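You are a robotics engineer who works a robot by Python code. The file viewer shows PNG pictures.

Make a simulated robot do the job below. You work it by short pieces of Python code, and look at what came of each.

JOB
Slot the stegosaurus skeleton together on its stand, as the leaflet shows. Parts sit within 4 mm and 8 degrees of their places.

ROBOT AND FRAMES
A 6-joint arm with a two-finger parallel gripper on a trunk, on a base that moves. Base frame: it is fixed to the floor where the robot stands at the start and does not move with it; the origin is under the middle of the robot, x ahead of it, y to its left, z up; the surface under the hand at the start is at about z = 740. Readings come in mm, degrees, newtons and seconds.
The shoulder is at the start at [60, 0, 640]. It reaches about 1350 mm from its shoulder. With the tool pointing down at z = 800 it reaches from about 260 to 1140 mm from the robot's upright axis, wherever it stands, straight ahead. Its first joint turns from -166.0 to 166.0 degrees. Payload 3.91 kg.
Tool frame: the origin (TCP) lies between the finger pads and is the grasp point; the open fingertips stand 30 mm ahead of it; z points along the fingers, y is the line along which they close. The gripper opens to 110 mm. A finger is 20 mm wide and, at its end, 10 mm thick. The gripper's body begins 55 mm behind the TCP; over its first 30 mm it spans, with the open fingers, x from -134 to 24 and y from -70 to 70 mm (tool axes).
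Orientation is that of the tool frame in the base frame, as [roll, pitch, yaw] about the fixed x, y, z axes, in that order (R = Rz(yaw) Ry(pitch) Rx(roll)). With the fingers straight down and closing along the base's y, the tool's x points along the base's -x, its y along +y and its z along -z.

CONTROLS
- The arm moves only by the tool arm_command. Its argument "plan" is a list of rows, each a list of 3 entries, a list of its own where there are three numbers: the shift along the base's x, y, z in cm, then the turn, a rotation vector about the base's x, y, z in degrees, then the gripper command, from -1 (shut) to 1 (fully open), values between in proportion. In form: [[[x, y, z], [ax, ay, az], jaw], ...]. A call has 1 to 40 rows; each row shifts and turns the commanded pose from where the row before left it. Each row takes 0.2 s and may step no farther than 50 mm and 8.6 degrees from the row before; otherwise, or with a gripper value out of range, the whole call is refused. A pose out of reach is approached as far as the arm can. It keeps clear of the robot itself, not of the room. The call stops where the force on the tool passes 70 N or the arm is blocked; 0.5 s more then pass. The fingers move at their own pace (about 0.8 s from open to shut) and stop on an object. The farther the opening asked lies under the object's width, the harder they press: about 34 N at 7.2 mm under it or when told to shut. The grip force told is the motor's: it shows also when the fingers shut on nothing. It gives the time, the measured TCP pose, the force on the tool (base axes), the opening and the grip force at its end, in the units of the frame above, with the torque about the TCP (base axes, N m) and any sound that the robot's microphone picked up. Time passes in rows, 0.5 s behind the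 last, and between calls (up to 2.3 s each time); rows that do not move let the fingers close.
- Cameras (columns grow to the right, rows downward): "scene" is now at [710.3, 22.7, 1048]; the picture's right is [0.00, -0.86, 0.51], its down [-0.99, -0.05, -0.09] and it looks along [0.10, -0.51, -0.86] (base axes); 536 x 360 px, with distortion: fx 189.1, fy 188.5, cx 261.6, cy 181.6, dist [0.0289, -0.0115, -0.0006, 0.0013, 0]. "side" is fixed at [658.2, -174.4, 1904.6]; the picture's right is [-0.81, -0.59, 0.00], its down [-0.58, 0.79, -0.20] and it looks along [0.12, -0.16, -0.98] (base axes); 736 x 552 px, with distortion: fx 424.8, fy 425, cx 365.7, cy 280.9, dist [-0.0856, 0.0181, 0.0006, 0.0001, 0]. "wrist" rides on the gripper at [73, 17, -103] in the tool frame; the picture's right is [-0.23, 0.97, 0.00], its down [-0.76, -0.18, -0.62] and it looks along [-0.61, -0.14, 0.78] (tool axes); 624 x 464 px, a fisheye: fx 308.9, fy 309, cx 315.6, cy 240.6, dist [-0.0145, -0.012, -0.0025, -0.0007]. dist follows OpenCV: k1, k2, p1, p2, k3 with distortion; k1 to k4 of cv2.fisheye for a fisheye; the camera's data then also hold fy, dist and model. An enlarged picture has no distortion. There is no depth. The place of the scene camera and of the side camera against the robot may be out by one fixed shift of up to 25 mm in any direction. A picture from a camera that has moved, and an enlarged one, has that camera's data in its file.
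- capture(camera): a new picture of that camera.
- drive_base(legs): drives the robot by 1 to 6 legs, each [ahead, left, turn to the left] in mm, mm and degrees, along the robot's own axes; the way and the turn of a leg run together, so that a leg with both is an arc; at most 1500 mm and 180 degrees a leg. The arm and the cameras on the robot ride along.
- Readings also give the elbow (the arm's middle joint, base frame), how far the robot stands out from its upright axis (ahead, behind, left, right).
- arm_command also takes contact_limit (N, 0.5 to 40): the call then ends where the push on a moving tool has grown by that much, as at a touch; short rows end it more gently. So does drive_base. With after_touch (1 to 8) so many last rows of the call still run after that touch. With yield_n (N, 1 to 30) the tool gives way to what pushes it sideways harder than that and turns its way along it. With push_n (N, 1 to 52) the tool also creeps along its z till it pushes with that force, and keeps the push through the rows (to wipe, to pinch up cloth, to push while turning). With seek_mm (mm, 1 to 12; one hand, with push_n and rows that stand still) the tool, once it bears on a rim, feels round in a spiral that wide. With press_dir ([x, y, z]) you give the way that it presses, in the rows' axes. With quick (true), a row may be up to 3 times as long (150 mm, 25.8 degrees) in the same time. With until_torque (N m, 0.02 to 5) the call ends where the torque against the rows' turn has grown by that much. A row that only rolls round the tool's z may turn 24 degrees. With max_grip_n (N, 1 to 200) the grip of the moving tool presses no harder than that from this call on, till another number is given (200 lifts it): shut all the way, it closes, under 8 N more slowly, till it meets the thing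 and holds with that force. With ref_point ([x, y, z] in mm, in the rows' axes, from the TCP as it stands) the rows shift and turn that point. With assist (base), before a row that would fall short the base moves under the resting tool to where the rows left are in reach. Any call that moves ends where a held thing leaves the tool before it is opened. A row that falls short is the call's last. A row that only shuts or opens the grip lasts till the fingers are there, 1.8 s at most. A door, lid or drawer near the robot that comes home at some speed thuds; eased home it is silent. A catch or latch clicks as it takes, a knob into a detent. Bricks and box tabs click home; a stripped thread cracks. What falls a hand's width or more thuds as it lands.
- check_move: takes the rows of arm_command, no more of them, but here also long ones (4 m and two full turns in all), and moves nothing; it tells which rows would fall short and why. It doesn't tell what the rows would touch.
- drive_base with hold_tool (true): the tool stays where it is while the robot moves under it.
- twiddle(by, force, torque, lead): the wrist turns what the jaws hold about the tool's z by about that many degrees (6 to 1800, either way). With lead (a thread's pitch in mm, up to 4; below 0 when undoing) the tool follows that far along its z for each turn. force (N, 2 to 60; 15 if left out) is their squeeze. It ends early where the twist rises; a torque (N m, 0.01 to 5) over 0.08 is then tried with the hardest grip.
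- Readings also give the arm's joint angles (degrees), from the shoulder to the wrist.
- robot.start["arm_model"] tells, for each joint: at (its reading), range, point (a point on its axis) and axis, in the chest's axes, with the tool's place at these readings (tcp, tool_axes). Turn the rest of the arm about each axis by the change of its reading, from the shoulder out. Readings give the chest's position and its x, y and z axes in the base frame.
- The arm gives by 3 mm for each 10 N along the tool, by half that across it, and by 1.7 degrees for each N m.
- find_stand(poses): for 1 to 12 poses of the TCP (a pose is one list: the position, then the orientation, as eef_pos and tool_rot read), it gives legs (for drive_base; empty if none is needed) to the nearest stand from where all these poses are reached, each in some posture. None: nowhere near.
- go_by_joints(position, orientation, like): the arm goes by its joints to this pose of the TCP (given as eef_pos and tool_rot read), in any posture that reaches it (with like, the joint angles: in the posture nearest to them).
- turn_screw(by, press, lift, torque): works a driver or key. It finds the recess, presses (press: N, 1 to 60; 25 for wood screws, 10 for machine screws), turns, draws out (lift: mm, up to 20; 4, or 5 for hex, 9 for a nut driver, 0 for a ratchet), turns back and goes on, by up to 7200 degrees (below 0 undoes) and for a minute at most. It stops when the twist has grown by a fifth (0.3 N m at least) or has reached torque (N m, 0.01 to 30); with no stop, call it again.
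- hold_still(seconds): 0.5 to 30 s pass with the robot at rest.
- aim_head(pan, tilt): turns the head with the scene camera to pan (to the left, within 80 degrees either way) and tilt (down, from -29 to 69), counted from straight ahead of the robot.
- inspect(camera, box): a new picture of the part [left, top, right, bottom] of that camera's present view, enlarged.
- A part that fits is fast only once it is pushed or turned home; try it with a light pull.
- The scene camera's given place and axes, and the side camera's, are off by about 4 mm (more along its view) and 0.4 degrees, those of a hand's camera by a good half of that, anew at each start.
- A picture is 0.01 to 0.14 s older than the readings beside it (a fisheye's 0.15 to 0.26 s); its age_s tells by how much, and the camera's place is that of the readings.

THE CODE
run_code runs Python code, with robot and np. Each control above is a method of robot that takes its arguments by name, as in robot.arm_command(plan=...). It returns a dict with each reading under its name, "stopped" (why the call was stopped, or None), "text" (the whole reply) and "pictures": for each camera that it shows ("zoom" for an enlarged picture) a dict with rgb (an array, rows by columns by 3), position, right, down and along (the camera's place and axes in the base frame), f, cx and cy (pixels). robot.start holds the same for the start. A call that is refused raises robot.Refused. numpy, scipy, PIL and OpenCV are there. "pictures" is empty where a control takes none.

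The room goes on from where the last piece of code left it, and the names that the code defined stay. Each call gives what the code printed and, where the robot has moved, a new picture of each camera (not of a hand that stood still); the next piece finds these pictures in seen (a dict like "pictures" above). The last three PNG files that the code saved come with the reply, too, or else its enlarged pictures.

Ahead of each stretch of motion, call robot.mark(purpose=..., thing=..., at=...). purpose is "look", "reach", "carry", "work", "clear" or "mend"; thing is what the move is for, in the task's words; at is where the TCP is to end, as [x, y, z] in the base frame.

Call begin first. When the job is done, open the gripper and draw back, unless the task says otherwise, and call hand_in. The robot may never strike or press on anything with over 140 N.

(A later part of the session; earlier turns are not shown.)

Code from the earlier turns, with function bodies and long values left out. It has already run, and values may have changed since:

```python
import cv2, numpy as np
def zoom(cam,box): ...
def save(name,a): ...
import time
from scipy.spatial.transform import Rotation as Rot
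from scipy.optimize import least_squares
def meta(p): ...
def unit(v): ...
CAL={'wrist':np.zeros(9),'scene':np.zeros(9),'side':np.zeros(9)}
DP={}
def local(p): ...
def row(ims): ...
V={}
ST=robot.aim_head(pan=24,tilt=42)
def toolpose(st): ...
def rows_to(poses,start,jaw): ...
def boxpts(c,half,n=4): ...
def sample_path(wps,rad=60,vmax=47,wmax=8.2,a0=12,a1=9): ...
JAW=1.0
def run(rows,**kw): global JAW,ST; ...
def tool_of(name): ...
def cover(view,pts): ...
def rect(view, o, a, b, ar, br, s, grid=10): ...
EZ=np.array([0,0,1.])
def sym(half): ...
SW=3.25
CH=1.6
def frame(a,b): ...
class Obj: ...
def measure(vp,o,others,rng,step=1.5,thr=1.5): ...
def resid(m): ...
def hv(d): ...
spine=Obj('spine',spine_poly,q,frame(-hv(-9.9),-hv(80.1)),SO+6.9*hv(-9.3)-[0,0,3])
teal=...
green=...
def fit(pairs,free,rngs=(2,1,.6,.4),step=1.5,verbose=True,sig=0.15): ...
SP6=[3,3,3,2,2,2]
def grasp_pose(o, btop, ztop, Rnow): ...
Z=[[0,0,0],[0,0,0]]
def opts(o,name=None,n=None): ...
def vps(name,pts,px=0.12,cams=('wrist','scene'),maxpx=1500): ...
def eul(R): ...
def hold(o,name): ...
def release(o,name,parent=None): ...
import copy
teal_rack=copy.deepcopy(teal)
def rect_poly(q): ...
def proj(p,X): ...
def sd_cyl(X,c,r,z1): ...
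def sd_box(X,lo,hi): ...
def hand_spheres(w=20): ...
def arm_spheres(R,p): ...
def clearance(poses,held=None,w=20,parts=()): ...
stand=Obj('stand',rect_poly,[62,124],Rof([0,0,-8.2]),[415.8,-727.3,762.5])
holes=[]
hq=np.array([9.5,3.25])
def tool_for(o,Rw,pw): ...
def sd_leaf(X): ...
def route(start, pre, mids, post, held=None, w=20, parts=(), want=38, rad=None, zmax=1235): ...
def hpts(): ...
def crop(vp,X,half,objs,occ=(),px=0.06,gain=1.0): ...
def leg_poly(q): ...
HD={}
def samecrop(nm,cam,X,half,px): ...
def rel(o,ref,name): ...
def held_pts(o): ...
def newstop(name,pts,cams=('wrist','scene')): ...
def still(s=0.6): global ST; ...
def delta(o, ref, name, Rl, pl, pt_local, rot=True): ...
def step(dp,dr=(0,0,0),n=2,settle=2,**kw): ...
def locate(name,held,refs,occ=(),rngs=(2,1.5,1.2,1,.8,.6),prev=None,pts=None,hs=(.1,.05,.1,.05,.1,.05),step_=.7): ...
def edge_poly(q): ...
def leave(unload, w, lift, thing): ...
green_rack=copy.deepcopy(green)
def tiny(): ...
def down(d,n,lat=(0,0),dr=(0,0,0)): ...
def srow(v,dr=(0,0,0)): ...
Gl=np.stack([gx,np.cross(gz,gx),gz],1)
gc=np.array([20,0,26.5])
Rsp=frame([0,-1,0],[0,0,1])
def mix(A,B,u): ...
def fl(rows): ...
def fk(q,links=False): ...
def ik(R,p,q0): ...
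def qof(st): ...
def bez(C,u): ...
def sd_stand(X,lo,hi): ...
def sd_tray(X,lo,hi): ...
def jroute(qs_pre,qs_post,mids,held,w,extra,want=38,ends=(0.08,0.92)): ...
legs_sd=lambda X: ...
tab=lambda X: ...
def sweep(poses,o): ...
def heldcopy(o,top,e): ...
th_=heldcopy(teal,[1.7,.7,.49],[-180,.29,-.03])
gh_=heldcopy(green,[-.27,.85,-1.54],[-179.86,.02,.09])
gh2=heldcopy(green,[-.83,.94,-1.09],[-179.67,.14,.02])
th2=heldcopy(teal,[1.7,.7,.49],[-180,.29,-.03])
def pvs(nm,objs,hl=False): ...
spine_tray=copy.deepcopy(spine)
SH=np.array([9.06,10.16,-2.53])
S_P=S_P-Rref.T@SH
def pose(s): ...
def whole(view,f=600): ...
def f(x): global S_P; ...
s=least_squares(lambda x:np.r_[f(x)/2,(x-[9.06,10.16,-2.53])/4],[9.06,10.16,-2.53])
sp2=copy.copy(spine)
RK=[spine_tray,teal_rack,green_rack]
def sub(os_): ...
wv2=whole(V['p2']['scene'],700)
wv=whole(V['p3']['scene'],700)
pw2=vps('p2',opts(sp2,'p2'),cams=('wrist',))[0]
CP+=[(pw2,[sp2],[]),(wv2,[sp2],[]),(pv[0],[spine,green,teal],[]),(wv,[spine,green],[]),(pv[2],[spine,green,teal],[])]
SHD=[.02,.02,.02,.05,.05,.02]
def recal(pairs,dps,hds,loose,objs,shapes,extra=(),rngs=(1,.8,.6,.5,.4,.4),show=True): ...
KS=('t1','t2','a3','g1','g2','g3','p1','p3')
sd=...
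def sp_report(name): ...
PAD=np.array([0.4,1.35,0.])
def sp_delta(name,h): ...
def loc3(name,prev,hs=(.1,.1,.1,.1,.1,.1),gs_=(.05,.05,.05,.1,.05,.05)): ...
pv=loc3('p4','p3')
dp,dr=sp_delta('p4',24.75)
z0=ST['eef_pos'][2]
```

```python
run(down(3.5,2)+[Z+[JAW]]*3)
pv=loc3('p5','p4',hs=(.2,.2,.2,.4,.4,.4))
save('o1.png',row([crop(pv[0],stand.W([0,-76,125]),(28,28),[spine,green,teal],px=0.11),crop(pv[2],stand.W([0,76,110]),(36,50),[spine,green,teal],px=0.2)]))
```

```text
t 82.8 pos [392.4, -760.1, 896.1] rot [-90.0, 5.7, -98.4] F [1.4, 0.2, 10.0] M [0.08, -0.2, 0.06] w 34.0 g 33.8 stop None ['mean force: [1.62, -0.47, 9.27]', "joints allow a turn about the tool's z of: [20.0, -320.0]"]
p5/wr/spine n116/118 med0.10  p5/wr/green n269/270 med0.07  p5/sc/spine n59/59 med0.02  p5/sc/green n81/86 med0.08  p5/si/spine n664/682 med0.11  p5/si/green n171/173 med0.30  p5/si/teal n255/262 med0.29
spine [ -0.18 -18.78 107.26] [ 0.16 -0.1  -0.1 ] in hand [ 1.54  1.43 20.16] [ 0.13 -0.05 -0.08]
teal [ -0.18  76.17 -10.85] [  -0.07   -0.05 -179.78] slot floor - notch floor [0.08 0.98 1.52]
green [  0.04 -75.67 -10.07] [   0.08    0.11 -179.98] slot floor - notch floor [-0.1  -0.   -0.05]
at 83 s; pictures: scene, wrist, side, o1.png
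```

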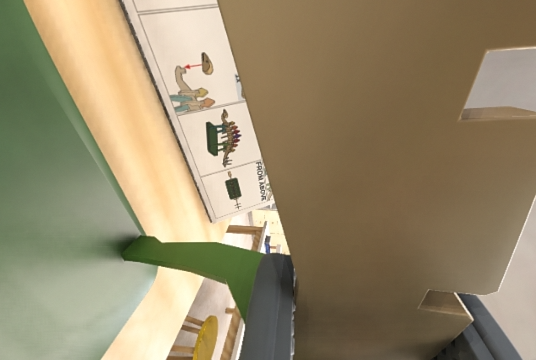

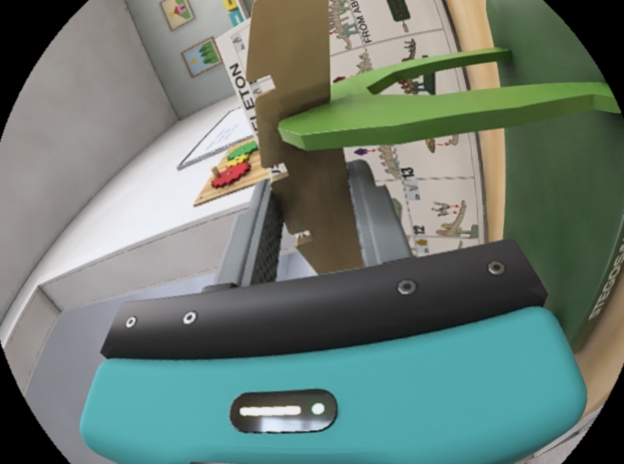

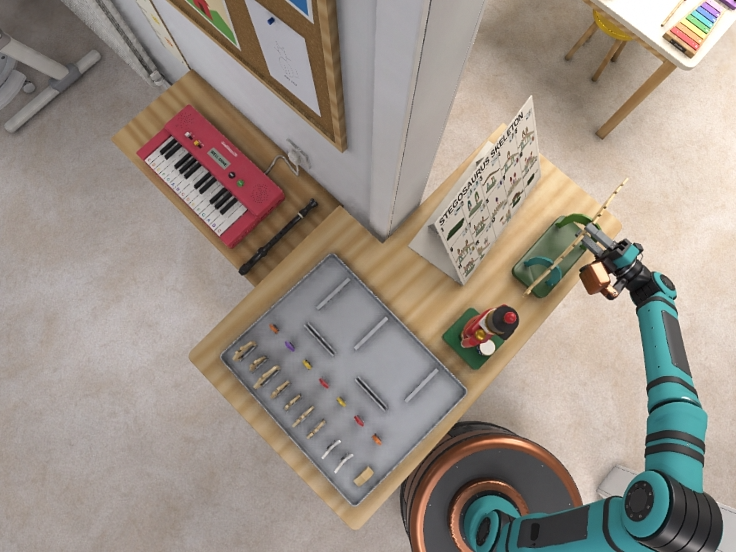

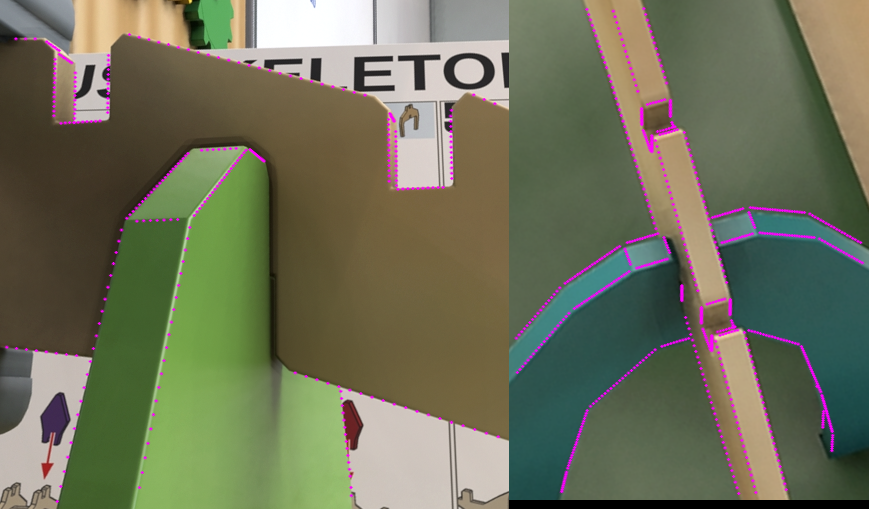

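```python
run([srow([0,0,-1.2],stand.R@[-.35,0,0])]*2+[Z+[JAW]]*3)
pv=loc3('p6','p5',hs=(.2,.2,.2,.4,.4,.4))
tiny()
```

```text
t 83.9 pos [392.2, -760.2, 895.8] rot [-89.7, 5.1, -98.3] F [3.1, -0.4, 16.9] M [0.23, -0.34, 0.02] w 34.0 g 33.5 stop None ['mean force: [3.16, -0.58, 16.41]', "joints allow a turn about the tool's z of: [20.0, -320.0]"]
p6/wr/spine n114/117 med0.12  p6/wr/green n271/271 med0.08  p6/sc/spine n56/56 med0.03  p6/sc/green n82/86 med0.07  p6/si/spine n664/679 med0.10  p6/si/green n171/173 med0.21  p6/si/teal n254/262 med0.26
spine [ -0.17 -18.57 107.12] [ 0.06 -0.41 -0.06] in hand [ 1.38  1.32 20.16] [ 0.17 -0.04  0.62]
teal [ -0.19  76.19 -10.86] [   0.01   -0.04 -179.78] slot floor - notch floor [0.05 1.02 1.23]
green [  0.03 -75.65 -10.08] [   0.18    0.12 -179.97] slot floor - notch floor [-0.1  -0.03 -0.09]
at 84 s; pictures: scene, wrist, side, x.png
```

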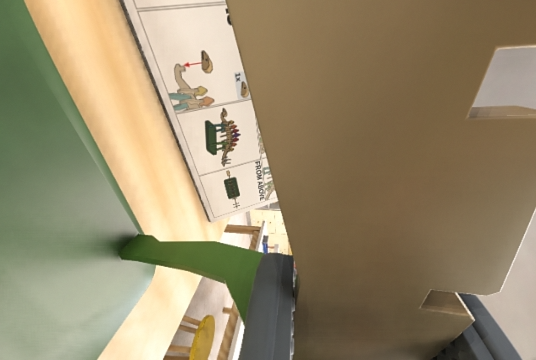

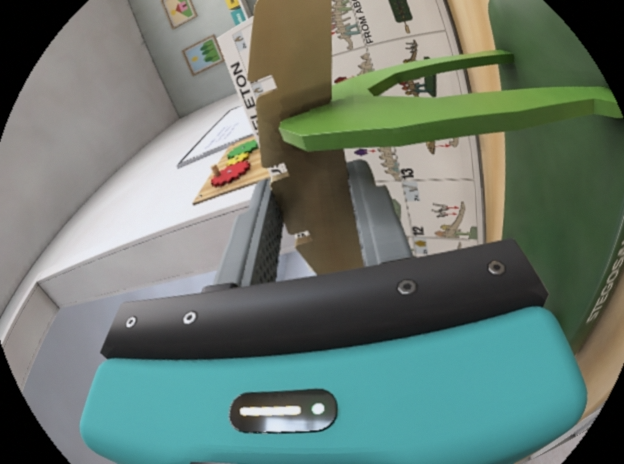

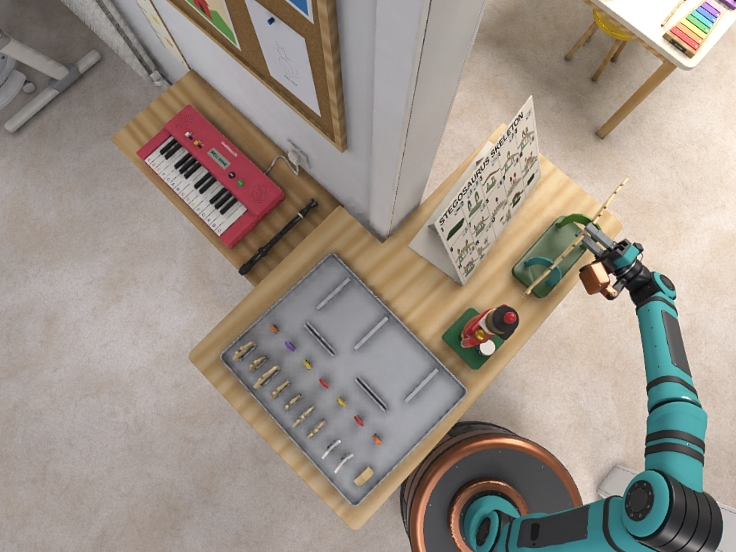

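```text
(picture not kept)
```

```python
th=np.radians(-10.05); EX=np.array([np.cos(th),np.sin(th),0]); EY=np.array([-np.sin(th),np.cos(th),0])
save('o1.png',rect(V['s0']['side'],[0,0,752],EX,EY,(470,980),(230,30),3.4,grid=20))
```

```text
at 84 s; pictures: o1.png
```

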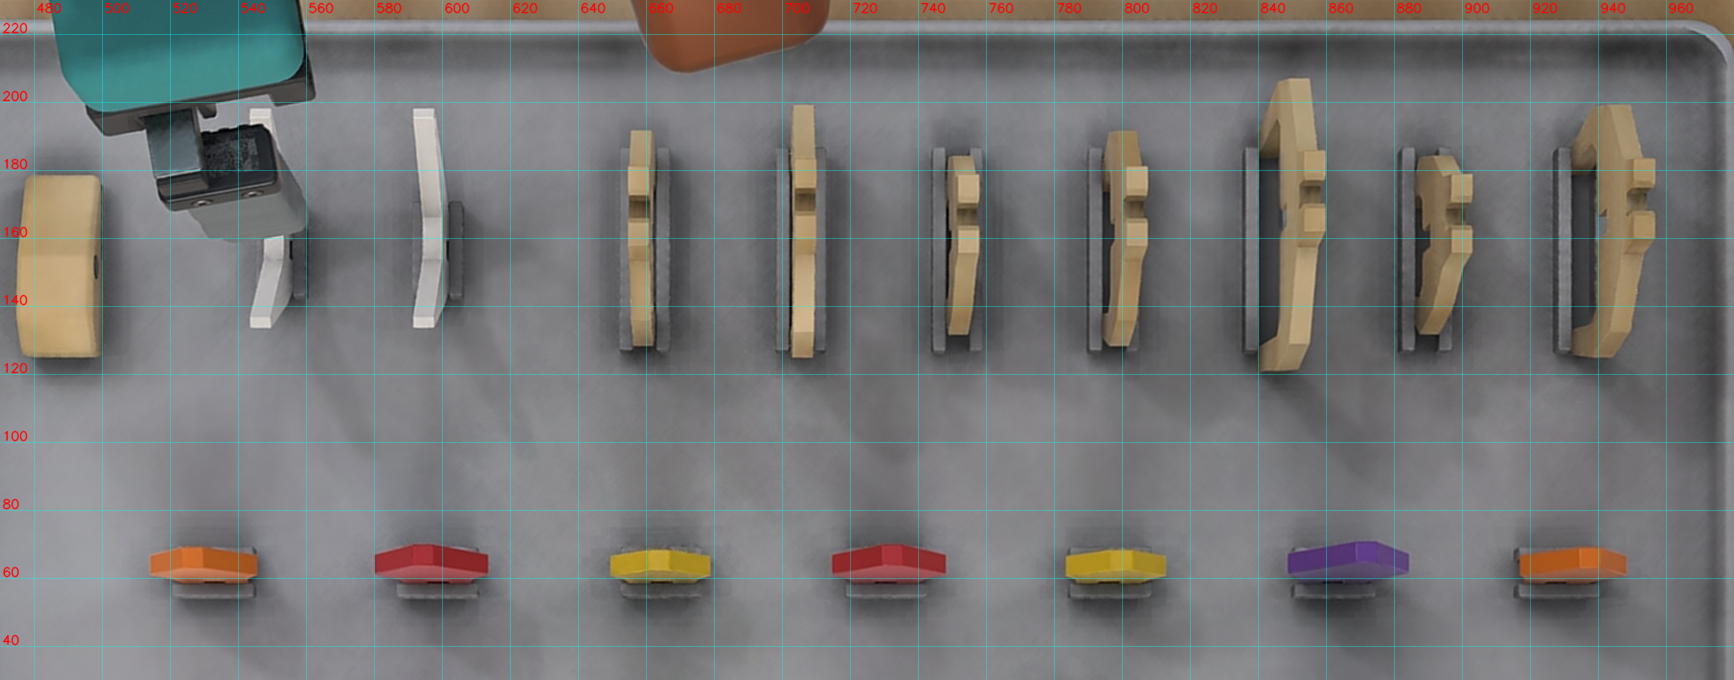

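```python
def TR(x,y,z=741.5): return x*EX+y*EY+z*EZ
RX=[659.5,705.3,751.3,797.2,843,889,934.8]
ims=[rect(V['s0']['scene'],TR(843-3,156.7),-EY,EZ,(-48,48),(115,0),6),rect(V['s0']['scene'],TR(934.8-3,156.7),-EY,EZ,(-42,42),(115,0),6),rect(V['g2']['wrist'],TR(659.5-3,156.7),-EY,EZ,(-38,38),(115,0),6),rect(V['t2']['scene'],TR(751.3+3,156.7),-EY,EZ,(-33,33),(115,0),6)]
save('o1.png',row(ims))
PX=[533,598.7,664.5,730.5,796.3,862,927.7]
ims=[rect(V[s]['scene'],TR(PX[i],61.5+sg*3),EX,EZ,(-22,22),(75,0),8) for s,i,sg in (('s0',5,1),('s0',3,1),('s0',6,1),('s0',4,1))]
ims+=[rect(V['g2']['scene'],TR(599+3,156.7),-EY,EZ,(-36,36),(75,0),8)]
save('o2.png',row(ims))
```

```text
at 84 s; pictures: o1.png, o2.png
```

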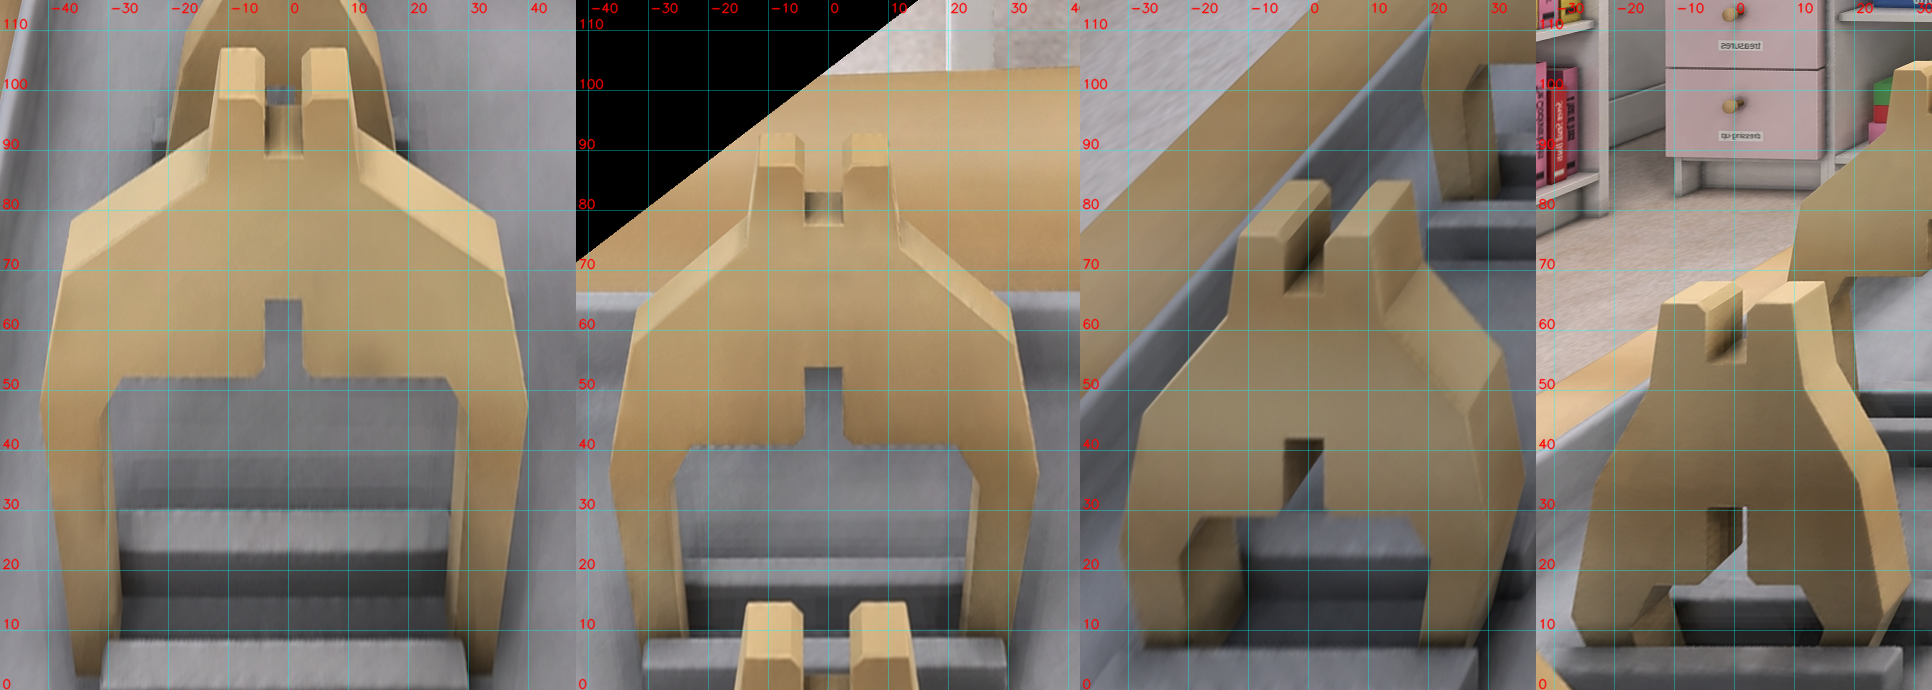

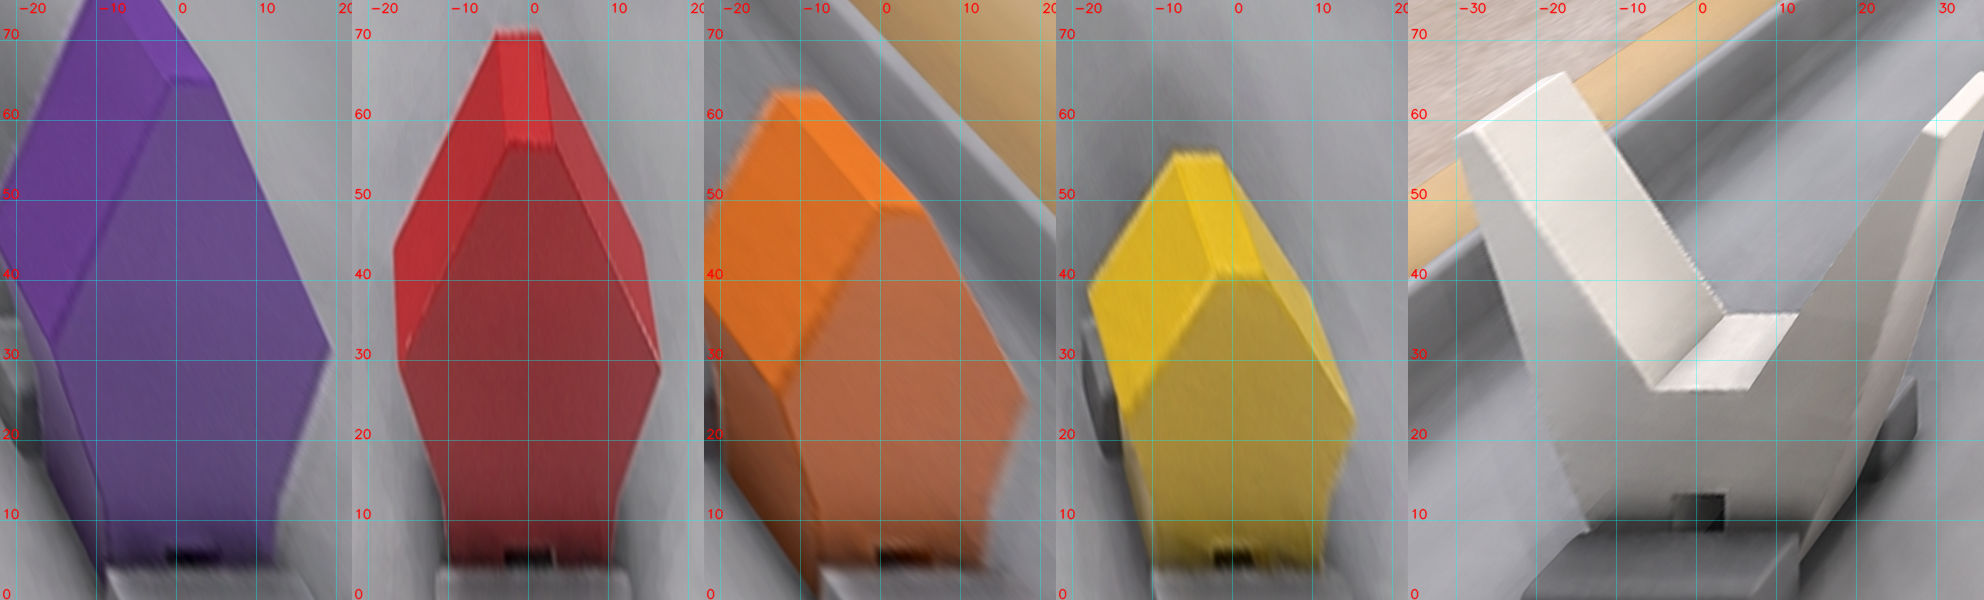

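```python
Rt,pt=tool_of('p6')
cover(V['p6']['side'],pt+boxpts([-20,0,-110],[130,60,150],6)@Rt.T)
save('o1.png',rect(V['p6']['side'],pt,Rt[:,0],Rt[:,2],(-160,130),(-290,50),3,grid=20))
ims=[rect(V['g2']['scene'],TR(490+12,152),-EY,EZ,(-36,36),(45,-5),9),rect(V['g1']['scene'],TR(490+12,152),-EY,EZ,(-36,36),(45,-5),9),rect(V['s0']['wrist'],TR(490,152,768),-EY,-EX,(-36,36),(25,-25),9)]
save('o2.png',row(ims))
```

```text
at 84 s; pictures: o1.png, o2.png
```

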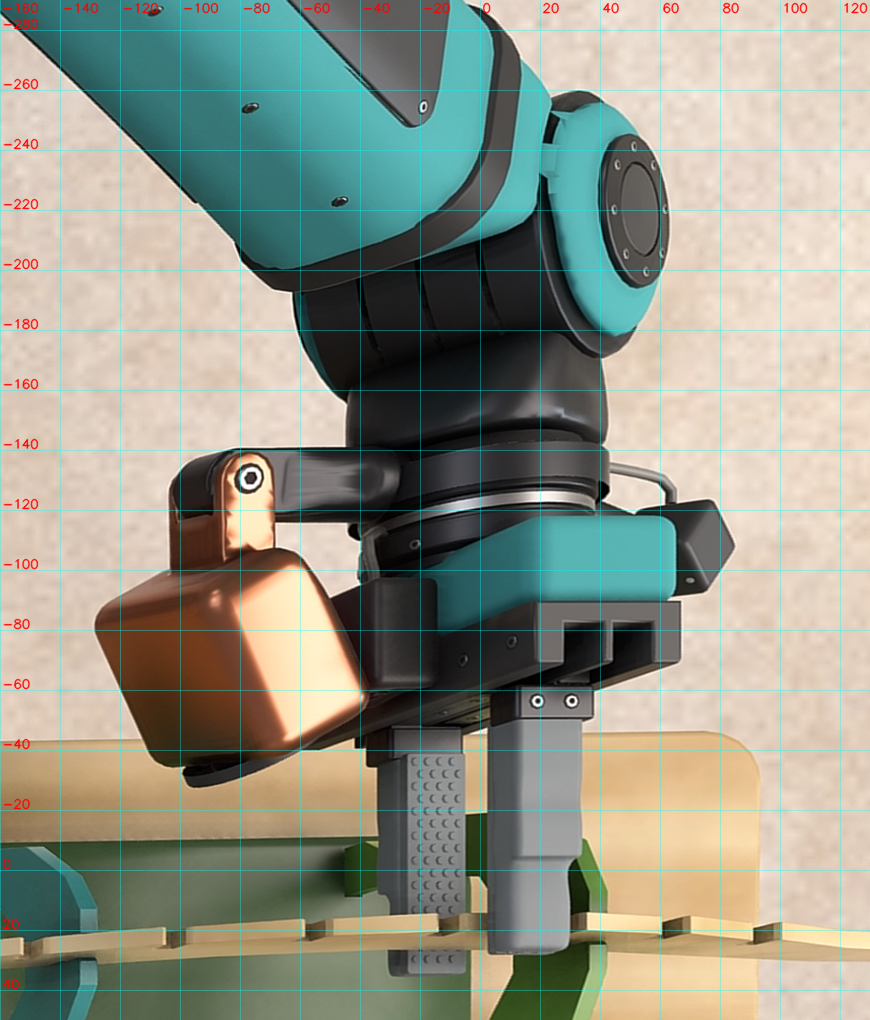

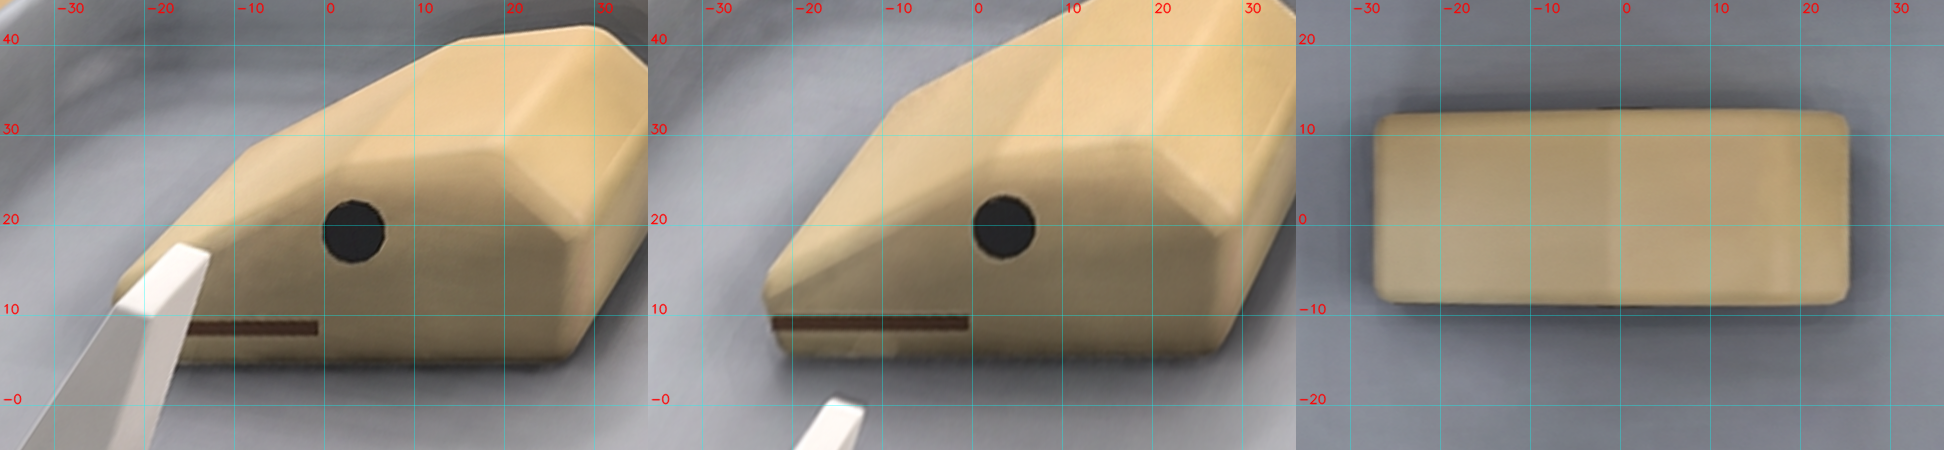

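```python
def hand_spheres(w=20):
    S=[(0,s*(w/2+8),z,14) for s in (1,-1) for z in (-45,-25,-5,18)]+[(0,y,z,32) for y in (-56,-20,20,56) for z in (-80,-100)]
    S+=[(-72,0,-58,38),(-72,28,-58,38),(-92,10,-85,42),(-95,0,-125,25),(-50,0,-130,25),(80,18,-110,21),(0,0,-150,48),(0,0,-205,70)]
    return np.array(S,float)
zs=[zoom('scene',[165,45,254,105]),zoom('scene',[185,105,274,165]),zoom('scene',[195,155,284,215])]
save('o1.png',row([cv2.resize(np.rot90(z['rgb'],1),None,fx=1.6,fy=1.6,interpolation=cv2.INTER_CUBIC) for z in zs]))
v=V['p3']['wrist']; 
LO=np.array([577,-505,740.]); 
print(meta(zs[0]))
```

```text
{'position': array([ 381.5, -707.8,  880. ]), 'right': array([ 0.16, -0.11,  0.98]), 'down': array([-0.61, -0.79,  0.01]), 'along': array([ 0.77, -0.6 , -0.19]), 'f': 1141.4, 'cx': 580.1, 'cy': 816.4, 'age_s': 0.03}
at 84 s; pictures: o1.png
```

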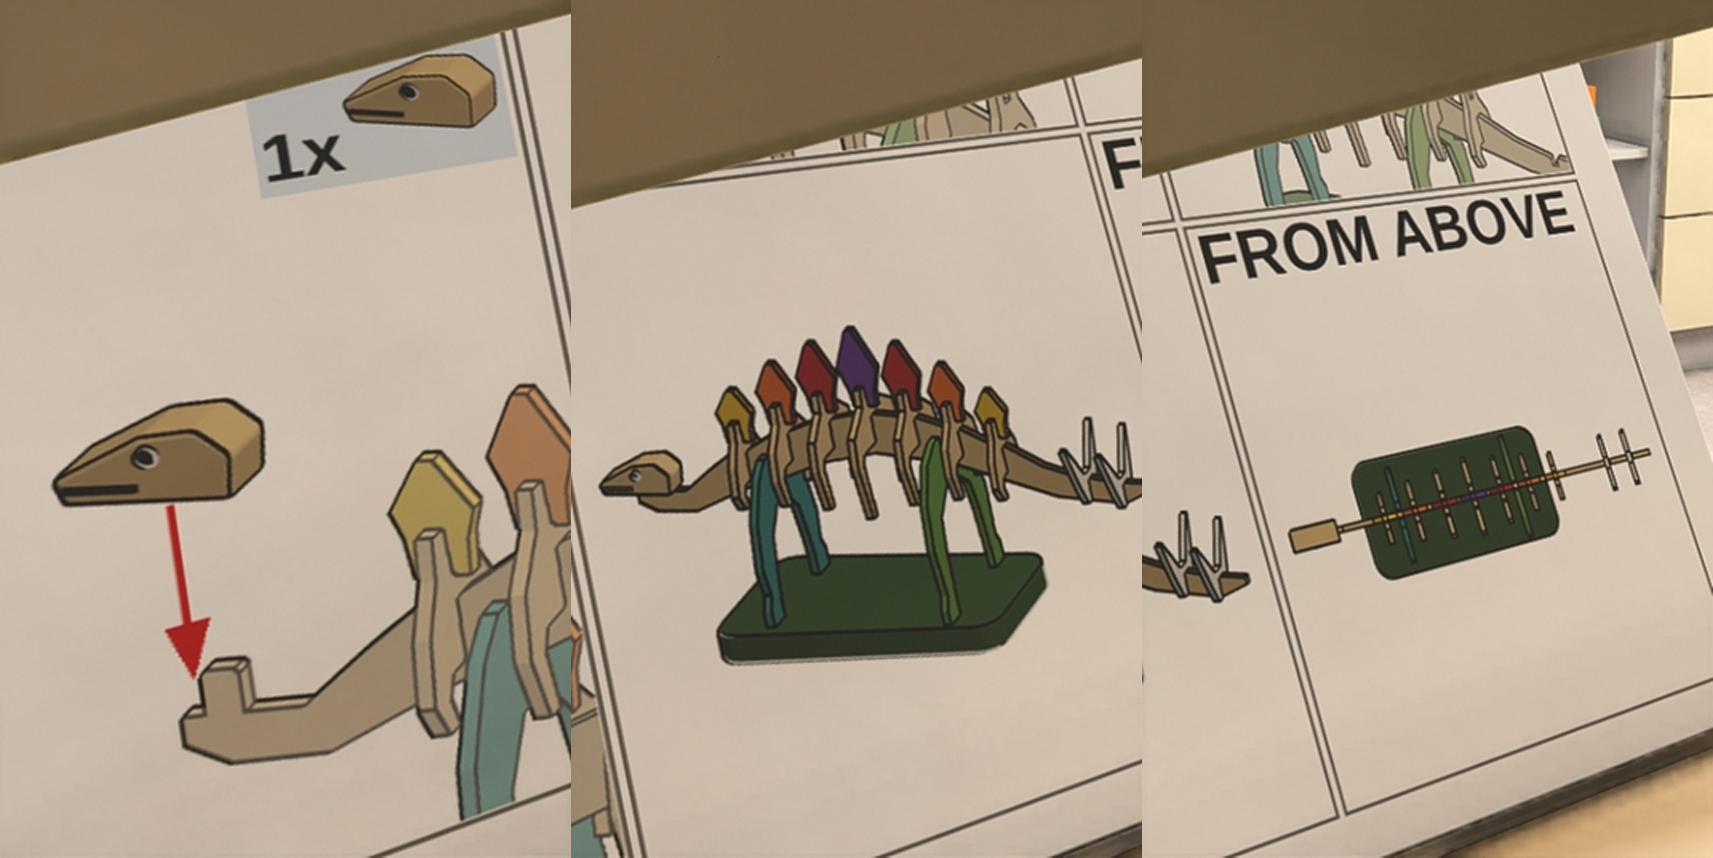

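```python
z=zs[2]; im=cv2.resize(np.rot90(z['rgb'],1),None,fx=1.6,fy=1.6,interpolation=cv2.INTER_CUBIC)
# panel corners in that picture; the fourth follows from the two sides
tl,tr,bl=np.array([1183-1142,229.]),np.array([1577-1142,181.]),np.array([1346-1142,815.])
def inter(a,b,c,d): x=np.cross(np.cross(np.r_[a,1],np.r_[b,1]),np.cross(np.r_[c,1],np.r_[d,1])); return x[:2]/x[2]
br=inter(tr,np.array([1712-1142,590.]),bl,np.array([1712-1142,681.])); print(br)
Hm=cv2.getPerspectiveTransform(np.float32([tl,tr,br,bl]),np.float32([[0,0],[1800,0],[1800,1800],[0,1800]]))
o=cv2.warpPerspective(im,Hm,(1800,1800),flags=cv2.INTER_CUBIC)[760:1260].copy()
for x in range(0,1800,50): cv2.line(o,(x,0),(x,12 if x%100 else 22),(255,0,0),1)
for x in range(0,1800,100): cv2.putText(o,str(x),(x+2,34),0,.45,(255,0,0),1,cv2.LINE_AA)
save('o1.png',o); LEAF_ABOVE=o; LEAF_Z=zs
```

```text
[596.8  671.19]
at 84 s; pictures: o1.png
```

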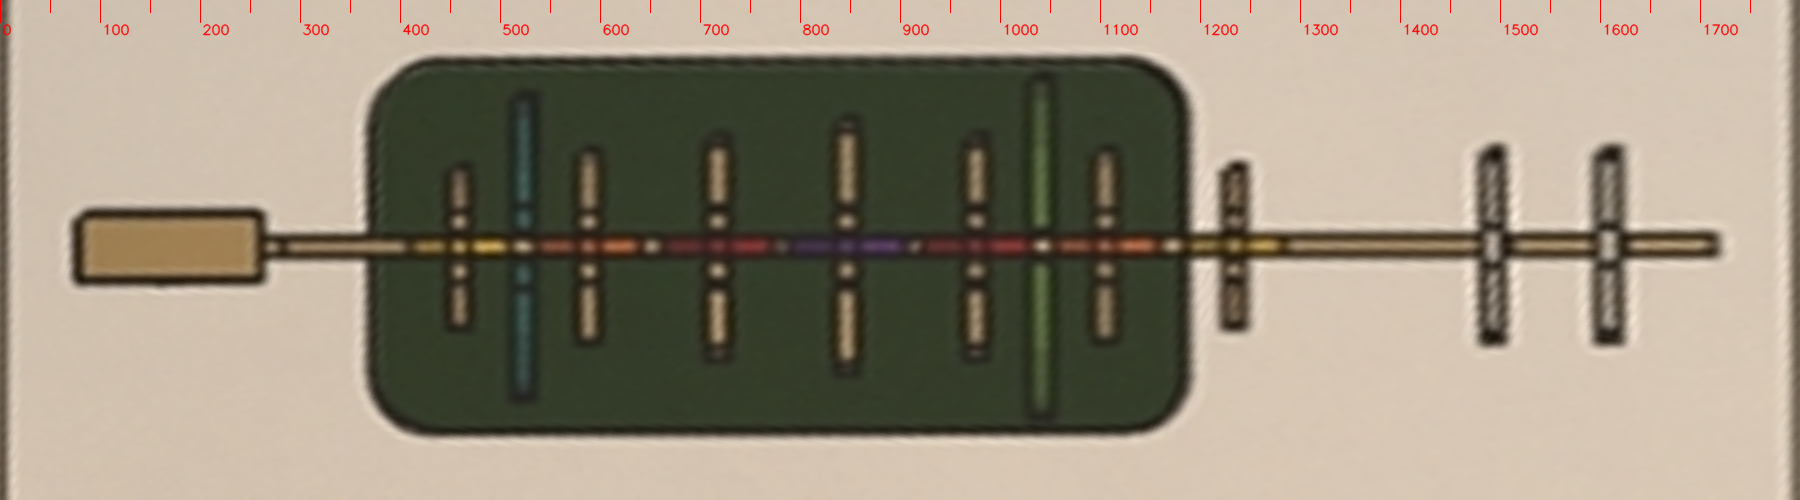

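```python
prof=LEAF_ABOVE[232:262].astype(float).mean((0,2)); 
for a,b in ((60,95),(245,272),(272,295),(1700,1730)):
    w_=np.maximum(np.percentile(prof[a:b],55)-prof[a:b],0); print((np.arange(a,b)*w_).sum()/w_.sum(),end=' ')
prof2=LEAF_ABOVE[292:315].astype(float).mean((0,2))
print([round(float((np.arange(c-10,c+11)*(prof2[c-10:c+11]-prof2[c-10:c+11].min())).sum()/(prof2[c-10:c+11]-prof2[c-10:c+11].min()).sum()),1) for c in (460,589,718,847,976,1105)])
def rib_poly(q):
    top,nf,ap,an,bn,as_,bs,W,bw,fo,L,fi,ai,bi,aj,un=q
    return sym([(SW,nf),(SW,top-CH),(SW+CH,top),(ap,top),(an,bn),(as_,bs),(W,bw),(fo,-L),(fi,-L),(ai,bi),(aj,un),(SW+CH,un),(SW,un+CH),(SW,0)])
def ribq(W,L): return [33.7,24,10.8,12.8,19.8,W-4,3.7,W,-17.5,W-6,L,W-13,W-10,-19,W-13.5,-13]
SIZE={0:3,1:2,2:4,3:3,4:1,5:4,6:2}; RW={1:(40.7,65),2:(35.7,54),3:(30.7,42),4:(25.7,30.5)}
RQ={k:np.array(ribq(*v),float) for k,v in RW.items()}
RQ[4][[7,8,9,11,12,13,14]]=[26,-18,21,13.5,15,-19,11.3]
ribs=[]
for i,x in enumerate(RX):
    s=SIZE[i]; o=Obj('rib%d'%i,rib_poly,RQ[s],frame(-EY,EZ),TR(x,157.4,741.5+RW[s][1])); o.q=RQ[s]; o.zmin=-RW[s][1]+14; o.size=s; ribs.append(o)
def plate_poly(q):
    top,at,W,bw,an,bn,L=q
    return sym([(at,top),(W,bw),(an,bn),(an,-L),(SW+CH,-L),(SW,-L+CH),(SW,0)])
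PQ={'purple':np.array([58.3,3,17.6,24.8,10.7,5,7.]),'red':np.array([50.8,3,16.4,22,10.7,5,7.]),'orange':np.array([42.6,3,15.5,18.8,10.7,5,7.]),'yellow':np.array([34.3,3,14.5,15.8,10.7,5,7.])}
PC=['orange','red','yellow','red','yellow','purple','orange']; POFF=[0,0,0,0,.7,1.7,2.6]
plates=[]
for i,x in enumerate(PX):
    o=Obj(PC[i]+str(i),plate_poly,PQ[PC[i]],frame(EX,EZ),TR(x+POFF[i],61.5,748.2)); o.q=PQ[PC[i]]; o.zmin=4; plates.append(o)
def spike_poly(q):
    ai,bi,t0,t1,top,ao,bo,af,L=q
    return sym([(ai,bi),(t0,top),(t1,top),(ao,bo),(af,-L),(SW+CH,-L),(SW,-L+CH),(SW,0)])
KQ=np.array([6,13,27.5,30.3,45,13.3,-4.3,12,12.]); spikes=[]
for i,x in enumerate((553,599)):
    o=Obj('spike%d'%i,spike_poly,KQ,frame(-EY,EZ),TR(x,156.5,754.8)); o.q=KQ; o.zmin=-1; spikes.append(o)
def skull_poly(q):
    return np.array([(q[0],0),(q[1],q[2]),(q[3],q[4]),(q[5],q[6]),(q[7],q[8]),(q[9],q[10]),(q[11],0)])
skull=Obj('skull',skull_poly,[-24,-26,6,-24.5,9,-1,22.5,17,24.5,26,15,25],frame(-EY,EZ),TR(490,151.5,745),t=21.)
SMALL=ribs+plates+spikes
SV=[]
for nm,cams in (('s0',('wrist','scene','side')),('t2',('wrist','scene')),('g1',('wrist','scene')),('g2',('wrist','scene'))):
    for c in cams:
        for grp in (ribs,plates,spikes):
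            v=V[nm][c]; R,P=v.pose(); ok=[]
            for o in grp:
                X=opts(o); loc=(X-P)@R; cov=np.zeros(len(X),bool)
                for t in v.tiles:
                    q=proj(local(t),loc); hh,ww=t['rgb'].shape[:2]; cov|=(q[:,0]>0)&(q[:,0]<ww)&(q[:,1]>0)&(q[:,1]<hh)&(loc[:,2]>0)
                if cov.mean()>0.85: ok.append(o)
            if ok:
                r_=vps(nm,np.concatenate([opts(o) for o in ok]),cams=(c,),maxpx=2000)
                occ=[o for o in SMALL if o not in ok]+([th2] if nm=='t2' else [gh2] if nm=='g2' else [green_rack])
                SV.append((r_[0],ok,occ))
print([(v.view.name,v.view.cam[:2],len(a)) for v,a,b in SV])
t0=time.time()
def quiet(pairs,free,rngs,**kw):
    sd=fit(pairs,free,rngs=rngs,verbose=False,**kw); out={}
    for vp,os_,oc in pairs:
        for o in os_:
            m=measure(vp,o,list(os_)+list(oc),0.5)
            if m is not None and len(m['S'])>10: out.setdefault(o.name,[]).append('%.2f'%np.median(np.abs(resid(m))))
    for k,v in out.items(): print(k,' '.join(v),end=' | ')
    print(); return sd
quiet(SV,[(o.d,None,[2,1,1,.3,.3,.5]) for o in SMALL],(2,1.5,1))
quiet(SV,[(o.d,None,[1,1,1,1,.3,1]) for o in SMALL]+[(q,None,.5) for q in list(RQ.values())+list(PQ.values())+[KQ]],(1,.8,.6,.5,.4))
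print(time.time()-t0)
TRm=np.stack([EX,EY,EZ],1)
for o in SMALL: o.bake(); print(o.name,o.p@TRm,eul(TRm.T@o.R))
print(RQ,PQ,KQ,sep='\n')
```

```text
78.68032972273986 261.9071928109967 282.8122768115555 1708.3829114168811 [459.2, 588.3, 717.4, 846.4, 975.5, 1104.7]
[('s0', 'wr', 6), ('s0', 'wr', 7), ('s0', 'wr', 2), ('s0', 'sc', 7), ('s0', 'sc', 7), ('s0', 'sc', 2), ('s0', 'si', 7), ('s0', 'si', 7), ('s0', 'si', 2), ('t2', 'wr', 5), ('t2', 'wr', 3), ('t2', 'sc', 5), ('t2', 'sc', 6), ('t2', 'sc', 2), ('g1', 'wr', 4), ('g1', 'wr', 5), ('g1', 'wr', 2), ('g1', 'sc', 2), ('g1', 'sc', 3), ('g1', 'sc', 2), ('g2', 'wr', 4), ('g2', 'wr', 5), ('g2', 'wr', 2), ('g2', 'sc', 1), ('g2', 'sc', 3), ('g2', 'sc', 2)]
rib0 0.14 0.10 0.13 0.16 0.09 0.06 0.06 0.15 | rib1 0.17 0.09 0.18 0.13 0.09 0.08 0.11 | rib2 0.12 0.09 0.11 0.05 0.10 0.11 0.16 | rib3 0.20 0.12 0.11 0.06 0.12 0.29 | orange0 0.19 0.19 0.11 0.14 0.18 0.09 0.12 0.13 | red1 0.14 0.20 0.10 0.11 0.16 0.11 0.10 0.09 | yellow2 0.13 0.16 0.12 0.12 0.11 0.09 0.09 0.06 | red3 0.20 0.15 0.15 0.10 0.12 0.13 | yellow4 0.13 0.08 0.10 0.08 0.10 | spike0 0.10 0.13 0.15 0.32 0.04 0.14 0.07 0.19 | spike1 0.12 0.16 0.13 0.38 0.11 0.18 0.13 0.21 | rib4 0.15 0.14 0.12 | rib5 0.10 0.13 0.07 0.10 | rib6 0.14 0.17 0.28 | purple5 0.20 0.15 0.13 0.09 | orange6 0.13 0.11 0.12 | 
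rib0 0.10 0.11 0.13 0.13 0.10 0.08 0.08 0.12 | rib1 0.11 0.09 0.15 0.18 0.08 0.06 0.11 | rib2 0.08 0.08 0.11 0.04 0.13 0.07 0.18 | rib3 0.07 0.10 0.09 0.06 0.10 0.12 | orange0 0.12 0.12 0.12 0.17 0.14 0.08 0.07 0.11 | red1 0.13 0.10 0.11 0.12 0.19 0.08 0.06 0.06 | yellow2 0.15 0.08 0.12 0.10 0.07 0.08 0.05 0.07 | red3 0.12 0.12 0.11 0.06 0.06 0.05 | yellow4 0.09 0.09 0.11 0.05 0.07 | spike0 0.07 0.06 0.09 0.10 0.03 0.11 0.05 0.12 | spike1 0.08 0.10 0.11 0.13 0.11 0.09 0.08 0.12 | rib4 0.09 0.09 0.10 | rib5 0.09 0.11 0.06 0.07 | rib6 0.06 0.12 0.09 | purple5 0.11 0.14 0.11 0.07 | orange6 0.05 0.11 0.04 | 
60.20225644111633
rib0 [659.44 157.51 783.32] [  0.03  -0.03 -90.04]
rib1 [705.52 157.52 794.42] [  0.07  -0.04 -90.03]
rib2 [751.62 157.5  772.3 ] [  0.06  -0.02 -89.97]
rib3 [797.75 157.52 783.2 ] [  0.02  -0.12 -90.05]
rib4 [843.83 157.5  805.29] [  0.    -0.06 -90.08]
rib5 [890.07 157.47 772.13] [ -0.02  -0.08 -89.98]
rib6 [936.01 157.47 794.05] [  0.04  -0.05 -90.06]
orange0 [532.1   62.46 749.81] [ 0.19  0.08 -0.13]
red1 [598.4   62.38 749.71] [ 0.07 -0.21  0.15]
yellow2 [664.46  62.35 749.86] [ 0.09 -0.11  0.14]
red3 [730.76  62.22 749.53] [-0.1  -0.27  0.18]
yellow4 [796.7   62.29 749.78] [-0.    0.05  0.1 ]
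purple5 [862.86  62.31 749.84] [-0.01 -0.03 -0.4 ]
orange6 [929.17  62.09 749.5 ] [-0.2  -0.22 -0.16]
spike0 [552.09 157.54 753.32] [ -0.08  -0.11 -89.96]
spike1 [598.25 157.46 753.33] [ -0.03  -0.21 -90.05]
{1: array([ 33.8 ,  24.15,  10.93,  12.93,  19.77,  37.11,   3.74,  40.99, -17.5 ,  34.71,  65.03,  28.14,  31.22, -19.28,  27.  , -13.02]), 2: array([ 33.69,  24.48,  10.89,  12.96,  19.69,  32.01,   3.62,  35.96, -17.8 ,  29.7 ,  54.04,  23.16,  26.19, -19.63,  21.97, -12.97]), 3: array([ 33.95,  24.05,  10.86,  12.73,  19.85,  26.93,   3.78,  30.91, -17.79,  24.75,  42.05,  17.97,  21.08, -19.76,  17.03, -12.93]), 4: array([ 33.78,  23.47,  10.95,  12.87,  19.77,  21.89,   3.64,  25.91, -18.02,  21.  ,  30.5 ,  13.5 ,  15.21, -18.88,  11.88, -12.96])}
{'purple': array([58.07,  2.94, 17.36, 24.99, 10.44,  5.1 ,  7.  ]), 'red': array([50.4 ,  2.94, 16.32, 22.21, 10.44,  5.25,  7.  ]), 'orange': array([42.16,  3.04, 15.26, 19.13, 10.46,  5.19,  7.  ]), 'yellow': array([33.86,  3.17, 14.4 , 15.9 , 10.55,  5.33,  7.  ])}
[ 6.06 12.91 27.82 30.94 45.13 14.65 -4.74 12.   12.  ]
at 84 s; pictures: none, as the robot has not moved
```

```python
for k,L_ in ((1,64),(2,53),(3,42),(4,31)): RQ[k][10]=L_; RQ[k][1]=23.9
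for q in PQ.values(): q[6]=8.2
for o in ribs: o.zmin=-o.q[10]+13
release(spine,'p6',stand); print(spine.p,eul(spine.R@Rsp.T))
INTRAY=list(SMALL)+[skull]; BUILT=[teal,green,spine]
TIP=30.3
def grip_pose(o,yaw,tipb,aoff=0.):
    # fingertips down to height tipb of the part
    R,p=o.pose(); x=R[:,0]*np.sign(R[:,0]@hv(yaw)); z=-R[:,2]; G=np.stack([x,np.cross(z,x),z],1)
    return G,o.W([aoff,0,tipb])-G@(PAD+[0,0,TIP])
o=ribs[4]; G,gp=grip_pose(o,80,15); print(gp,eul(G))
R0,p0=toolpose(ST); back=-R0[:,2]*55+[0,0,3]
qb0,_=ik(R0,p0+back+[-10,0,15],qof(ST)); qb1,_=ik(R0,p0+back+[-40,30,120],qb0); qd0,_=ik(G,gp+[0,0,70],[0,30,70,0,80,100]); qd1,_=ik(G,gp+[0,0,200],qd0); print(qb0,qb1,qd1,qd0)
skel_sd=lambda X:np.minimum(legs_sd(X),sd_stand(X,(-4,-276,60),(4,186,155)))
Q=jroute([qb0,qb1],[qd1,qd0],[[65,-5,95,70,75,140],[20,0,90,15,85,110]],None,40,[(skel_sd,25),(tab,25)],want=42)
wps=[fk(q) for q in Q[:-1]]+[(G,gp+[0,0,60]),(G,gp)]
poses,T=sample_path([(R0,p0+back)]+wps,rad=10); print(clearance(poses,None,40,parts=BUILT)); print(Q[::8].round().tolist(),[p.round().tolist() for R,p in poses[::3]],sep='\n')
print(robot.check_move(plan=fl(rows_to([(R0,p0+back)]+poses,toolpose(ST),-1)))['text']); WB=wps
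tiny()
```

```text
[ -0.17 -18.57 107.12] [ 0.06 -0.41 -0.06]
[856.97   7.72 850.59] [180.     0.06  79.87]
[ 84.86  20.16 103.85  97.87  79.05 150.3 ] [ 87.1   13.12 101.85  95.05  79.98 159.67] [ -0.46  20.77  65.91  -0.06  93.34 100.58] [ -0.46  20.46  79.96  -0.06  79.6  100.59]
cost 3756
({'nut': (41, 14, 18), 'leaf': (52, 14, 3), 'door': (44, 18, 14), 'teal': (76, 0, 17), 'green': (33, 0, 3), 'spine': (35, 3, 3)}, 983, 32)
[[85.0, 20.0, 104.0, 98.0, 79.0, 150.0], [80.0, 16.0, 99.0, 90.0, 79.0, 150.0], [68.0, 14.0, 90.0, 74.0, 80.0, 140.0], [54.0, 14.0, 81.0, 53.0, 81.0, 127.0], [39.0, 14.0, 74.0, 32.0, 83.0, 115.0], [25.0, 16.0, 71.0, 15.0, 86.0, 106.0], [10.0, 18.0, 72.0, 4.0, 86.0, 101.0], [1.0, 20.0, 77.0, 0.0, 83.0, 101.0]]
[[331.0, -752.0, 909.0], [383.0, -718.0, 985.0], [485.0, -656.0, 1038.0], [569.0, -587.0, 1068.0], [636.0, -515.0, 1085.0], [694.0, -440.0, 1092.0], [750.0, -352.0, 1088.0], [807.0, -234.0, 1064.0], [846.0, -107.0, 1019.0], [859.0, 2.0, 940.0], [857.0, 8.0, 860.0]]
every row is in reach
at 84 s; pictures: scene, wrist, side, x.png
```

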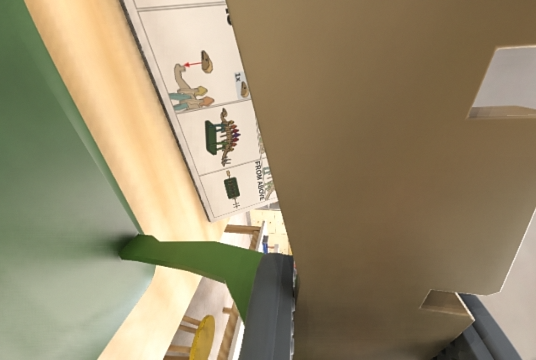

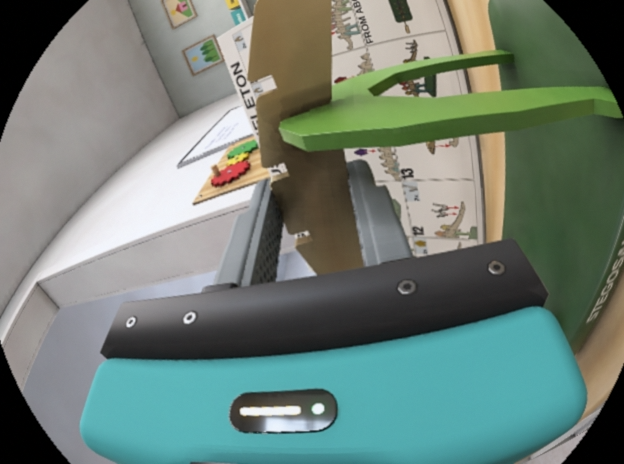

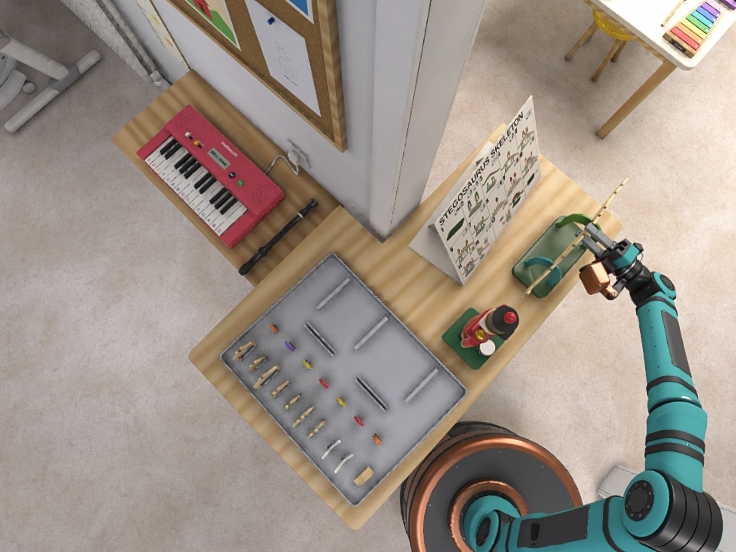

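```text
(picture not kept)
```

```python
leave([0,0,3.5],52,-R0[:,2]*55,'spine')
still(0.5)
newstop('p7',np.r_[opts(spine),opts(green),opts(teal)]); DP['p7'][:]=DP['p6']
pv=vps('p7',np.r_[opts(spine),opts(green),opts(teal)],cams=('wrist',),maxpx=2200)+[whole(V['p7']['scene'],700)]; pvp7=pv
fit([(v,[spine,green,teal],[]) for v in pv],[(DP['p7'],None,[2,2,2,.15,.15,.15])],rngs=(2.5,2,1.5,1,.6),verbose=False)
fit([(v,[spine,green,teal],[]) for v in pv],[(DP['p7'],None,[2,2,2,.15,.15,.15]),(spine.d,None,.5),(green.d,None,.3),(teal.d,None,.1)],rngs=(1,.8,.6,.4))
for o in BUILT: o.bake(); print(o.name,o.p,eul(o.R))
tiny()
```

```text
t 85.7 pos [335.8, -752.6, 891.8] rot [-90.0, 4.6, -98.2] F [-0.9, -0.8, -0.3] M [0.01, 0.0, 0.03] w 51.9 g 0.0 stop None ["joints allow a turn about the tool's z of: [20.0, -320.0]"]
t 86.2 pos [335.6, -752.7, 891.8] rot [-90.0, 4.6, -98.2] F [-0.5, -0.8, 0.7] M [-0.02, -0.01, -0.02] w 51.9 g 0.1 stop None ['mean force: [-0.01, 0.07, -0.23]']
p7/wr/spine n227/228 med0.11  p7/wr/green n267/268 med0.08  p7/wr/teal n45/45 med0.15  p7/sc/spine n219/222 med0.09  p7/sc/green n226/226 med0.09
teal [ -0.2   76.21 -10.84] [   0.02   -0.03 -179.77]
green [  0.08 -75.67 -10.09] [  0.03   0.15 180.  ]
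spine [ -0.07 -19.04 106.87] [  0.13  -0.21 -90.11]
at 86 s; pictures: scene, wrist, side, x.png
```

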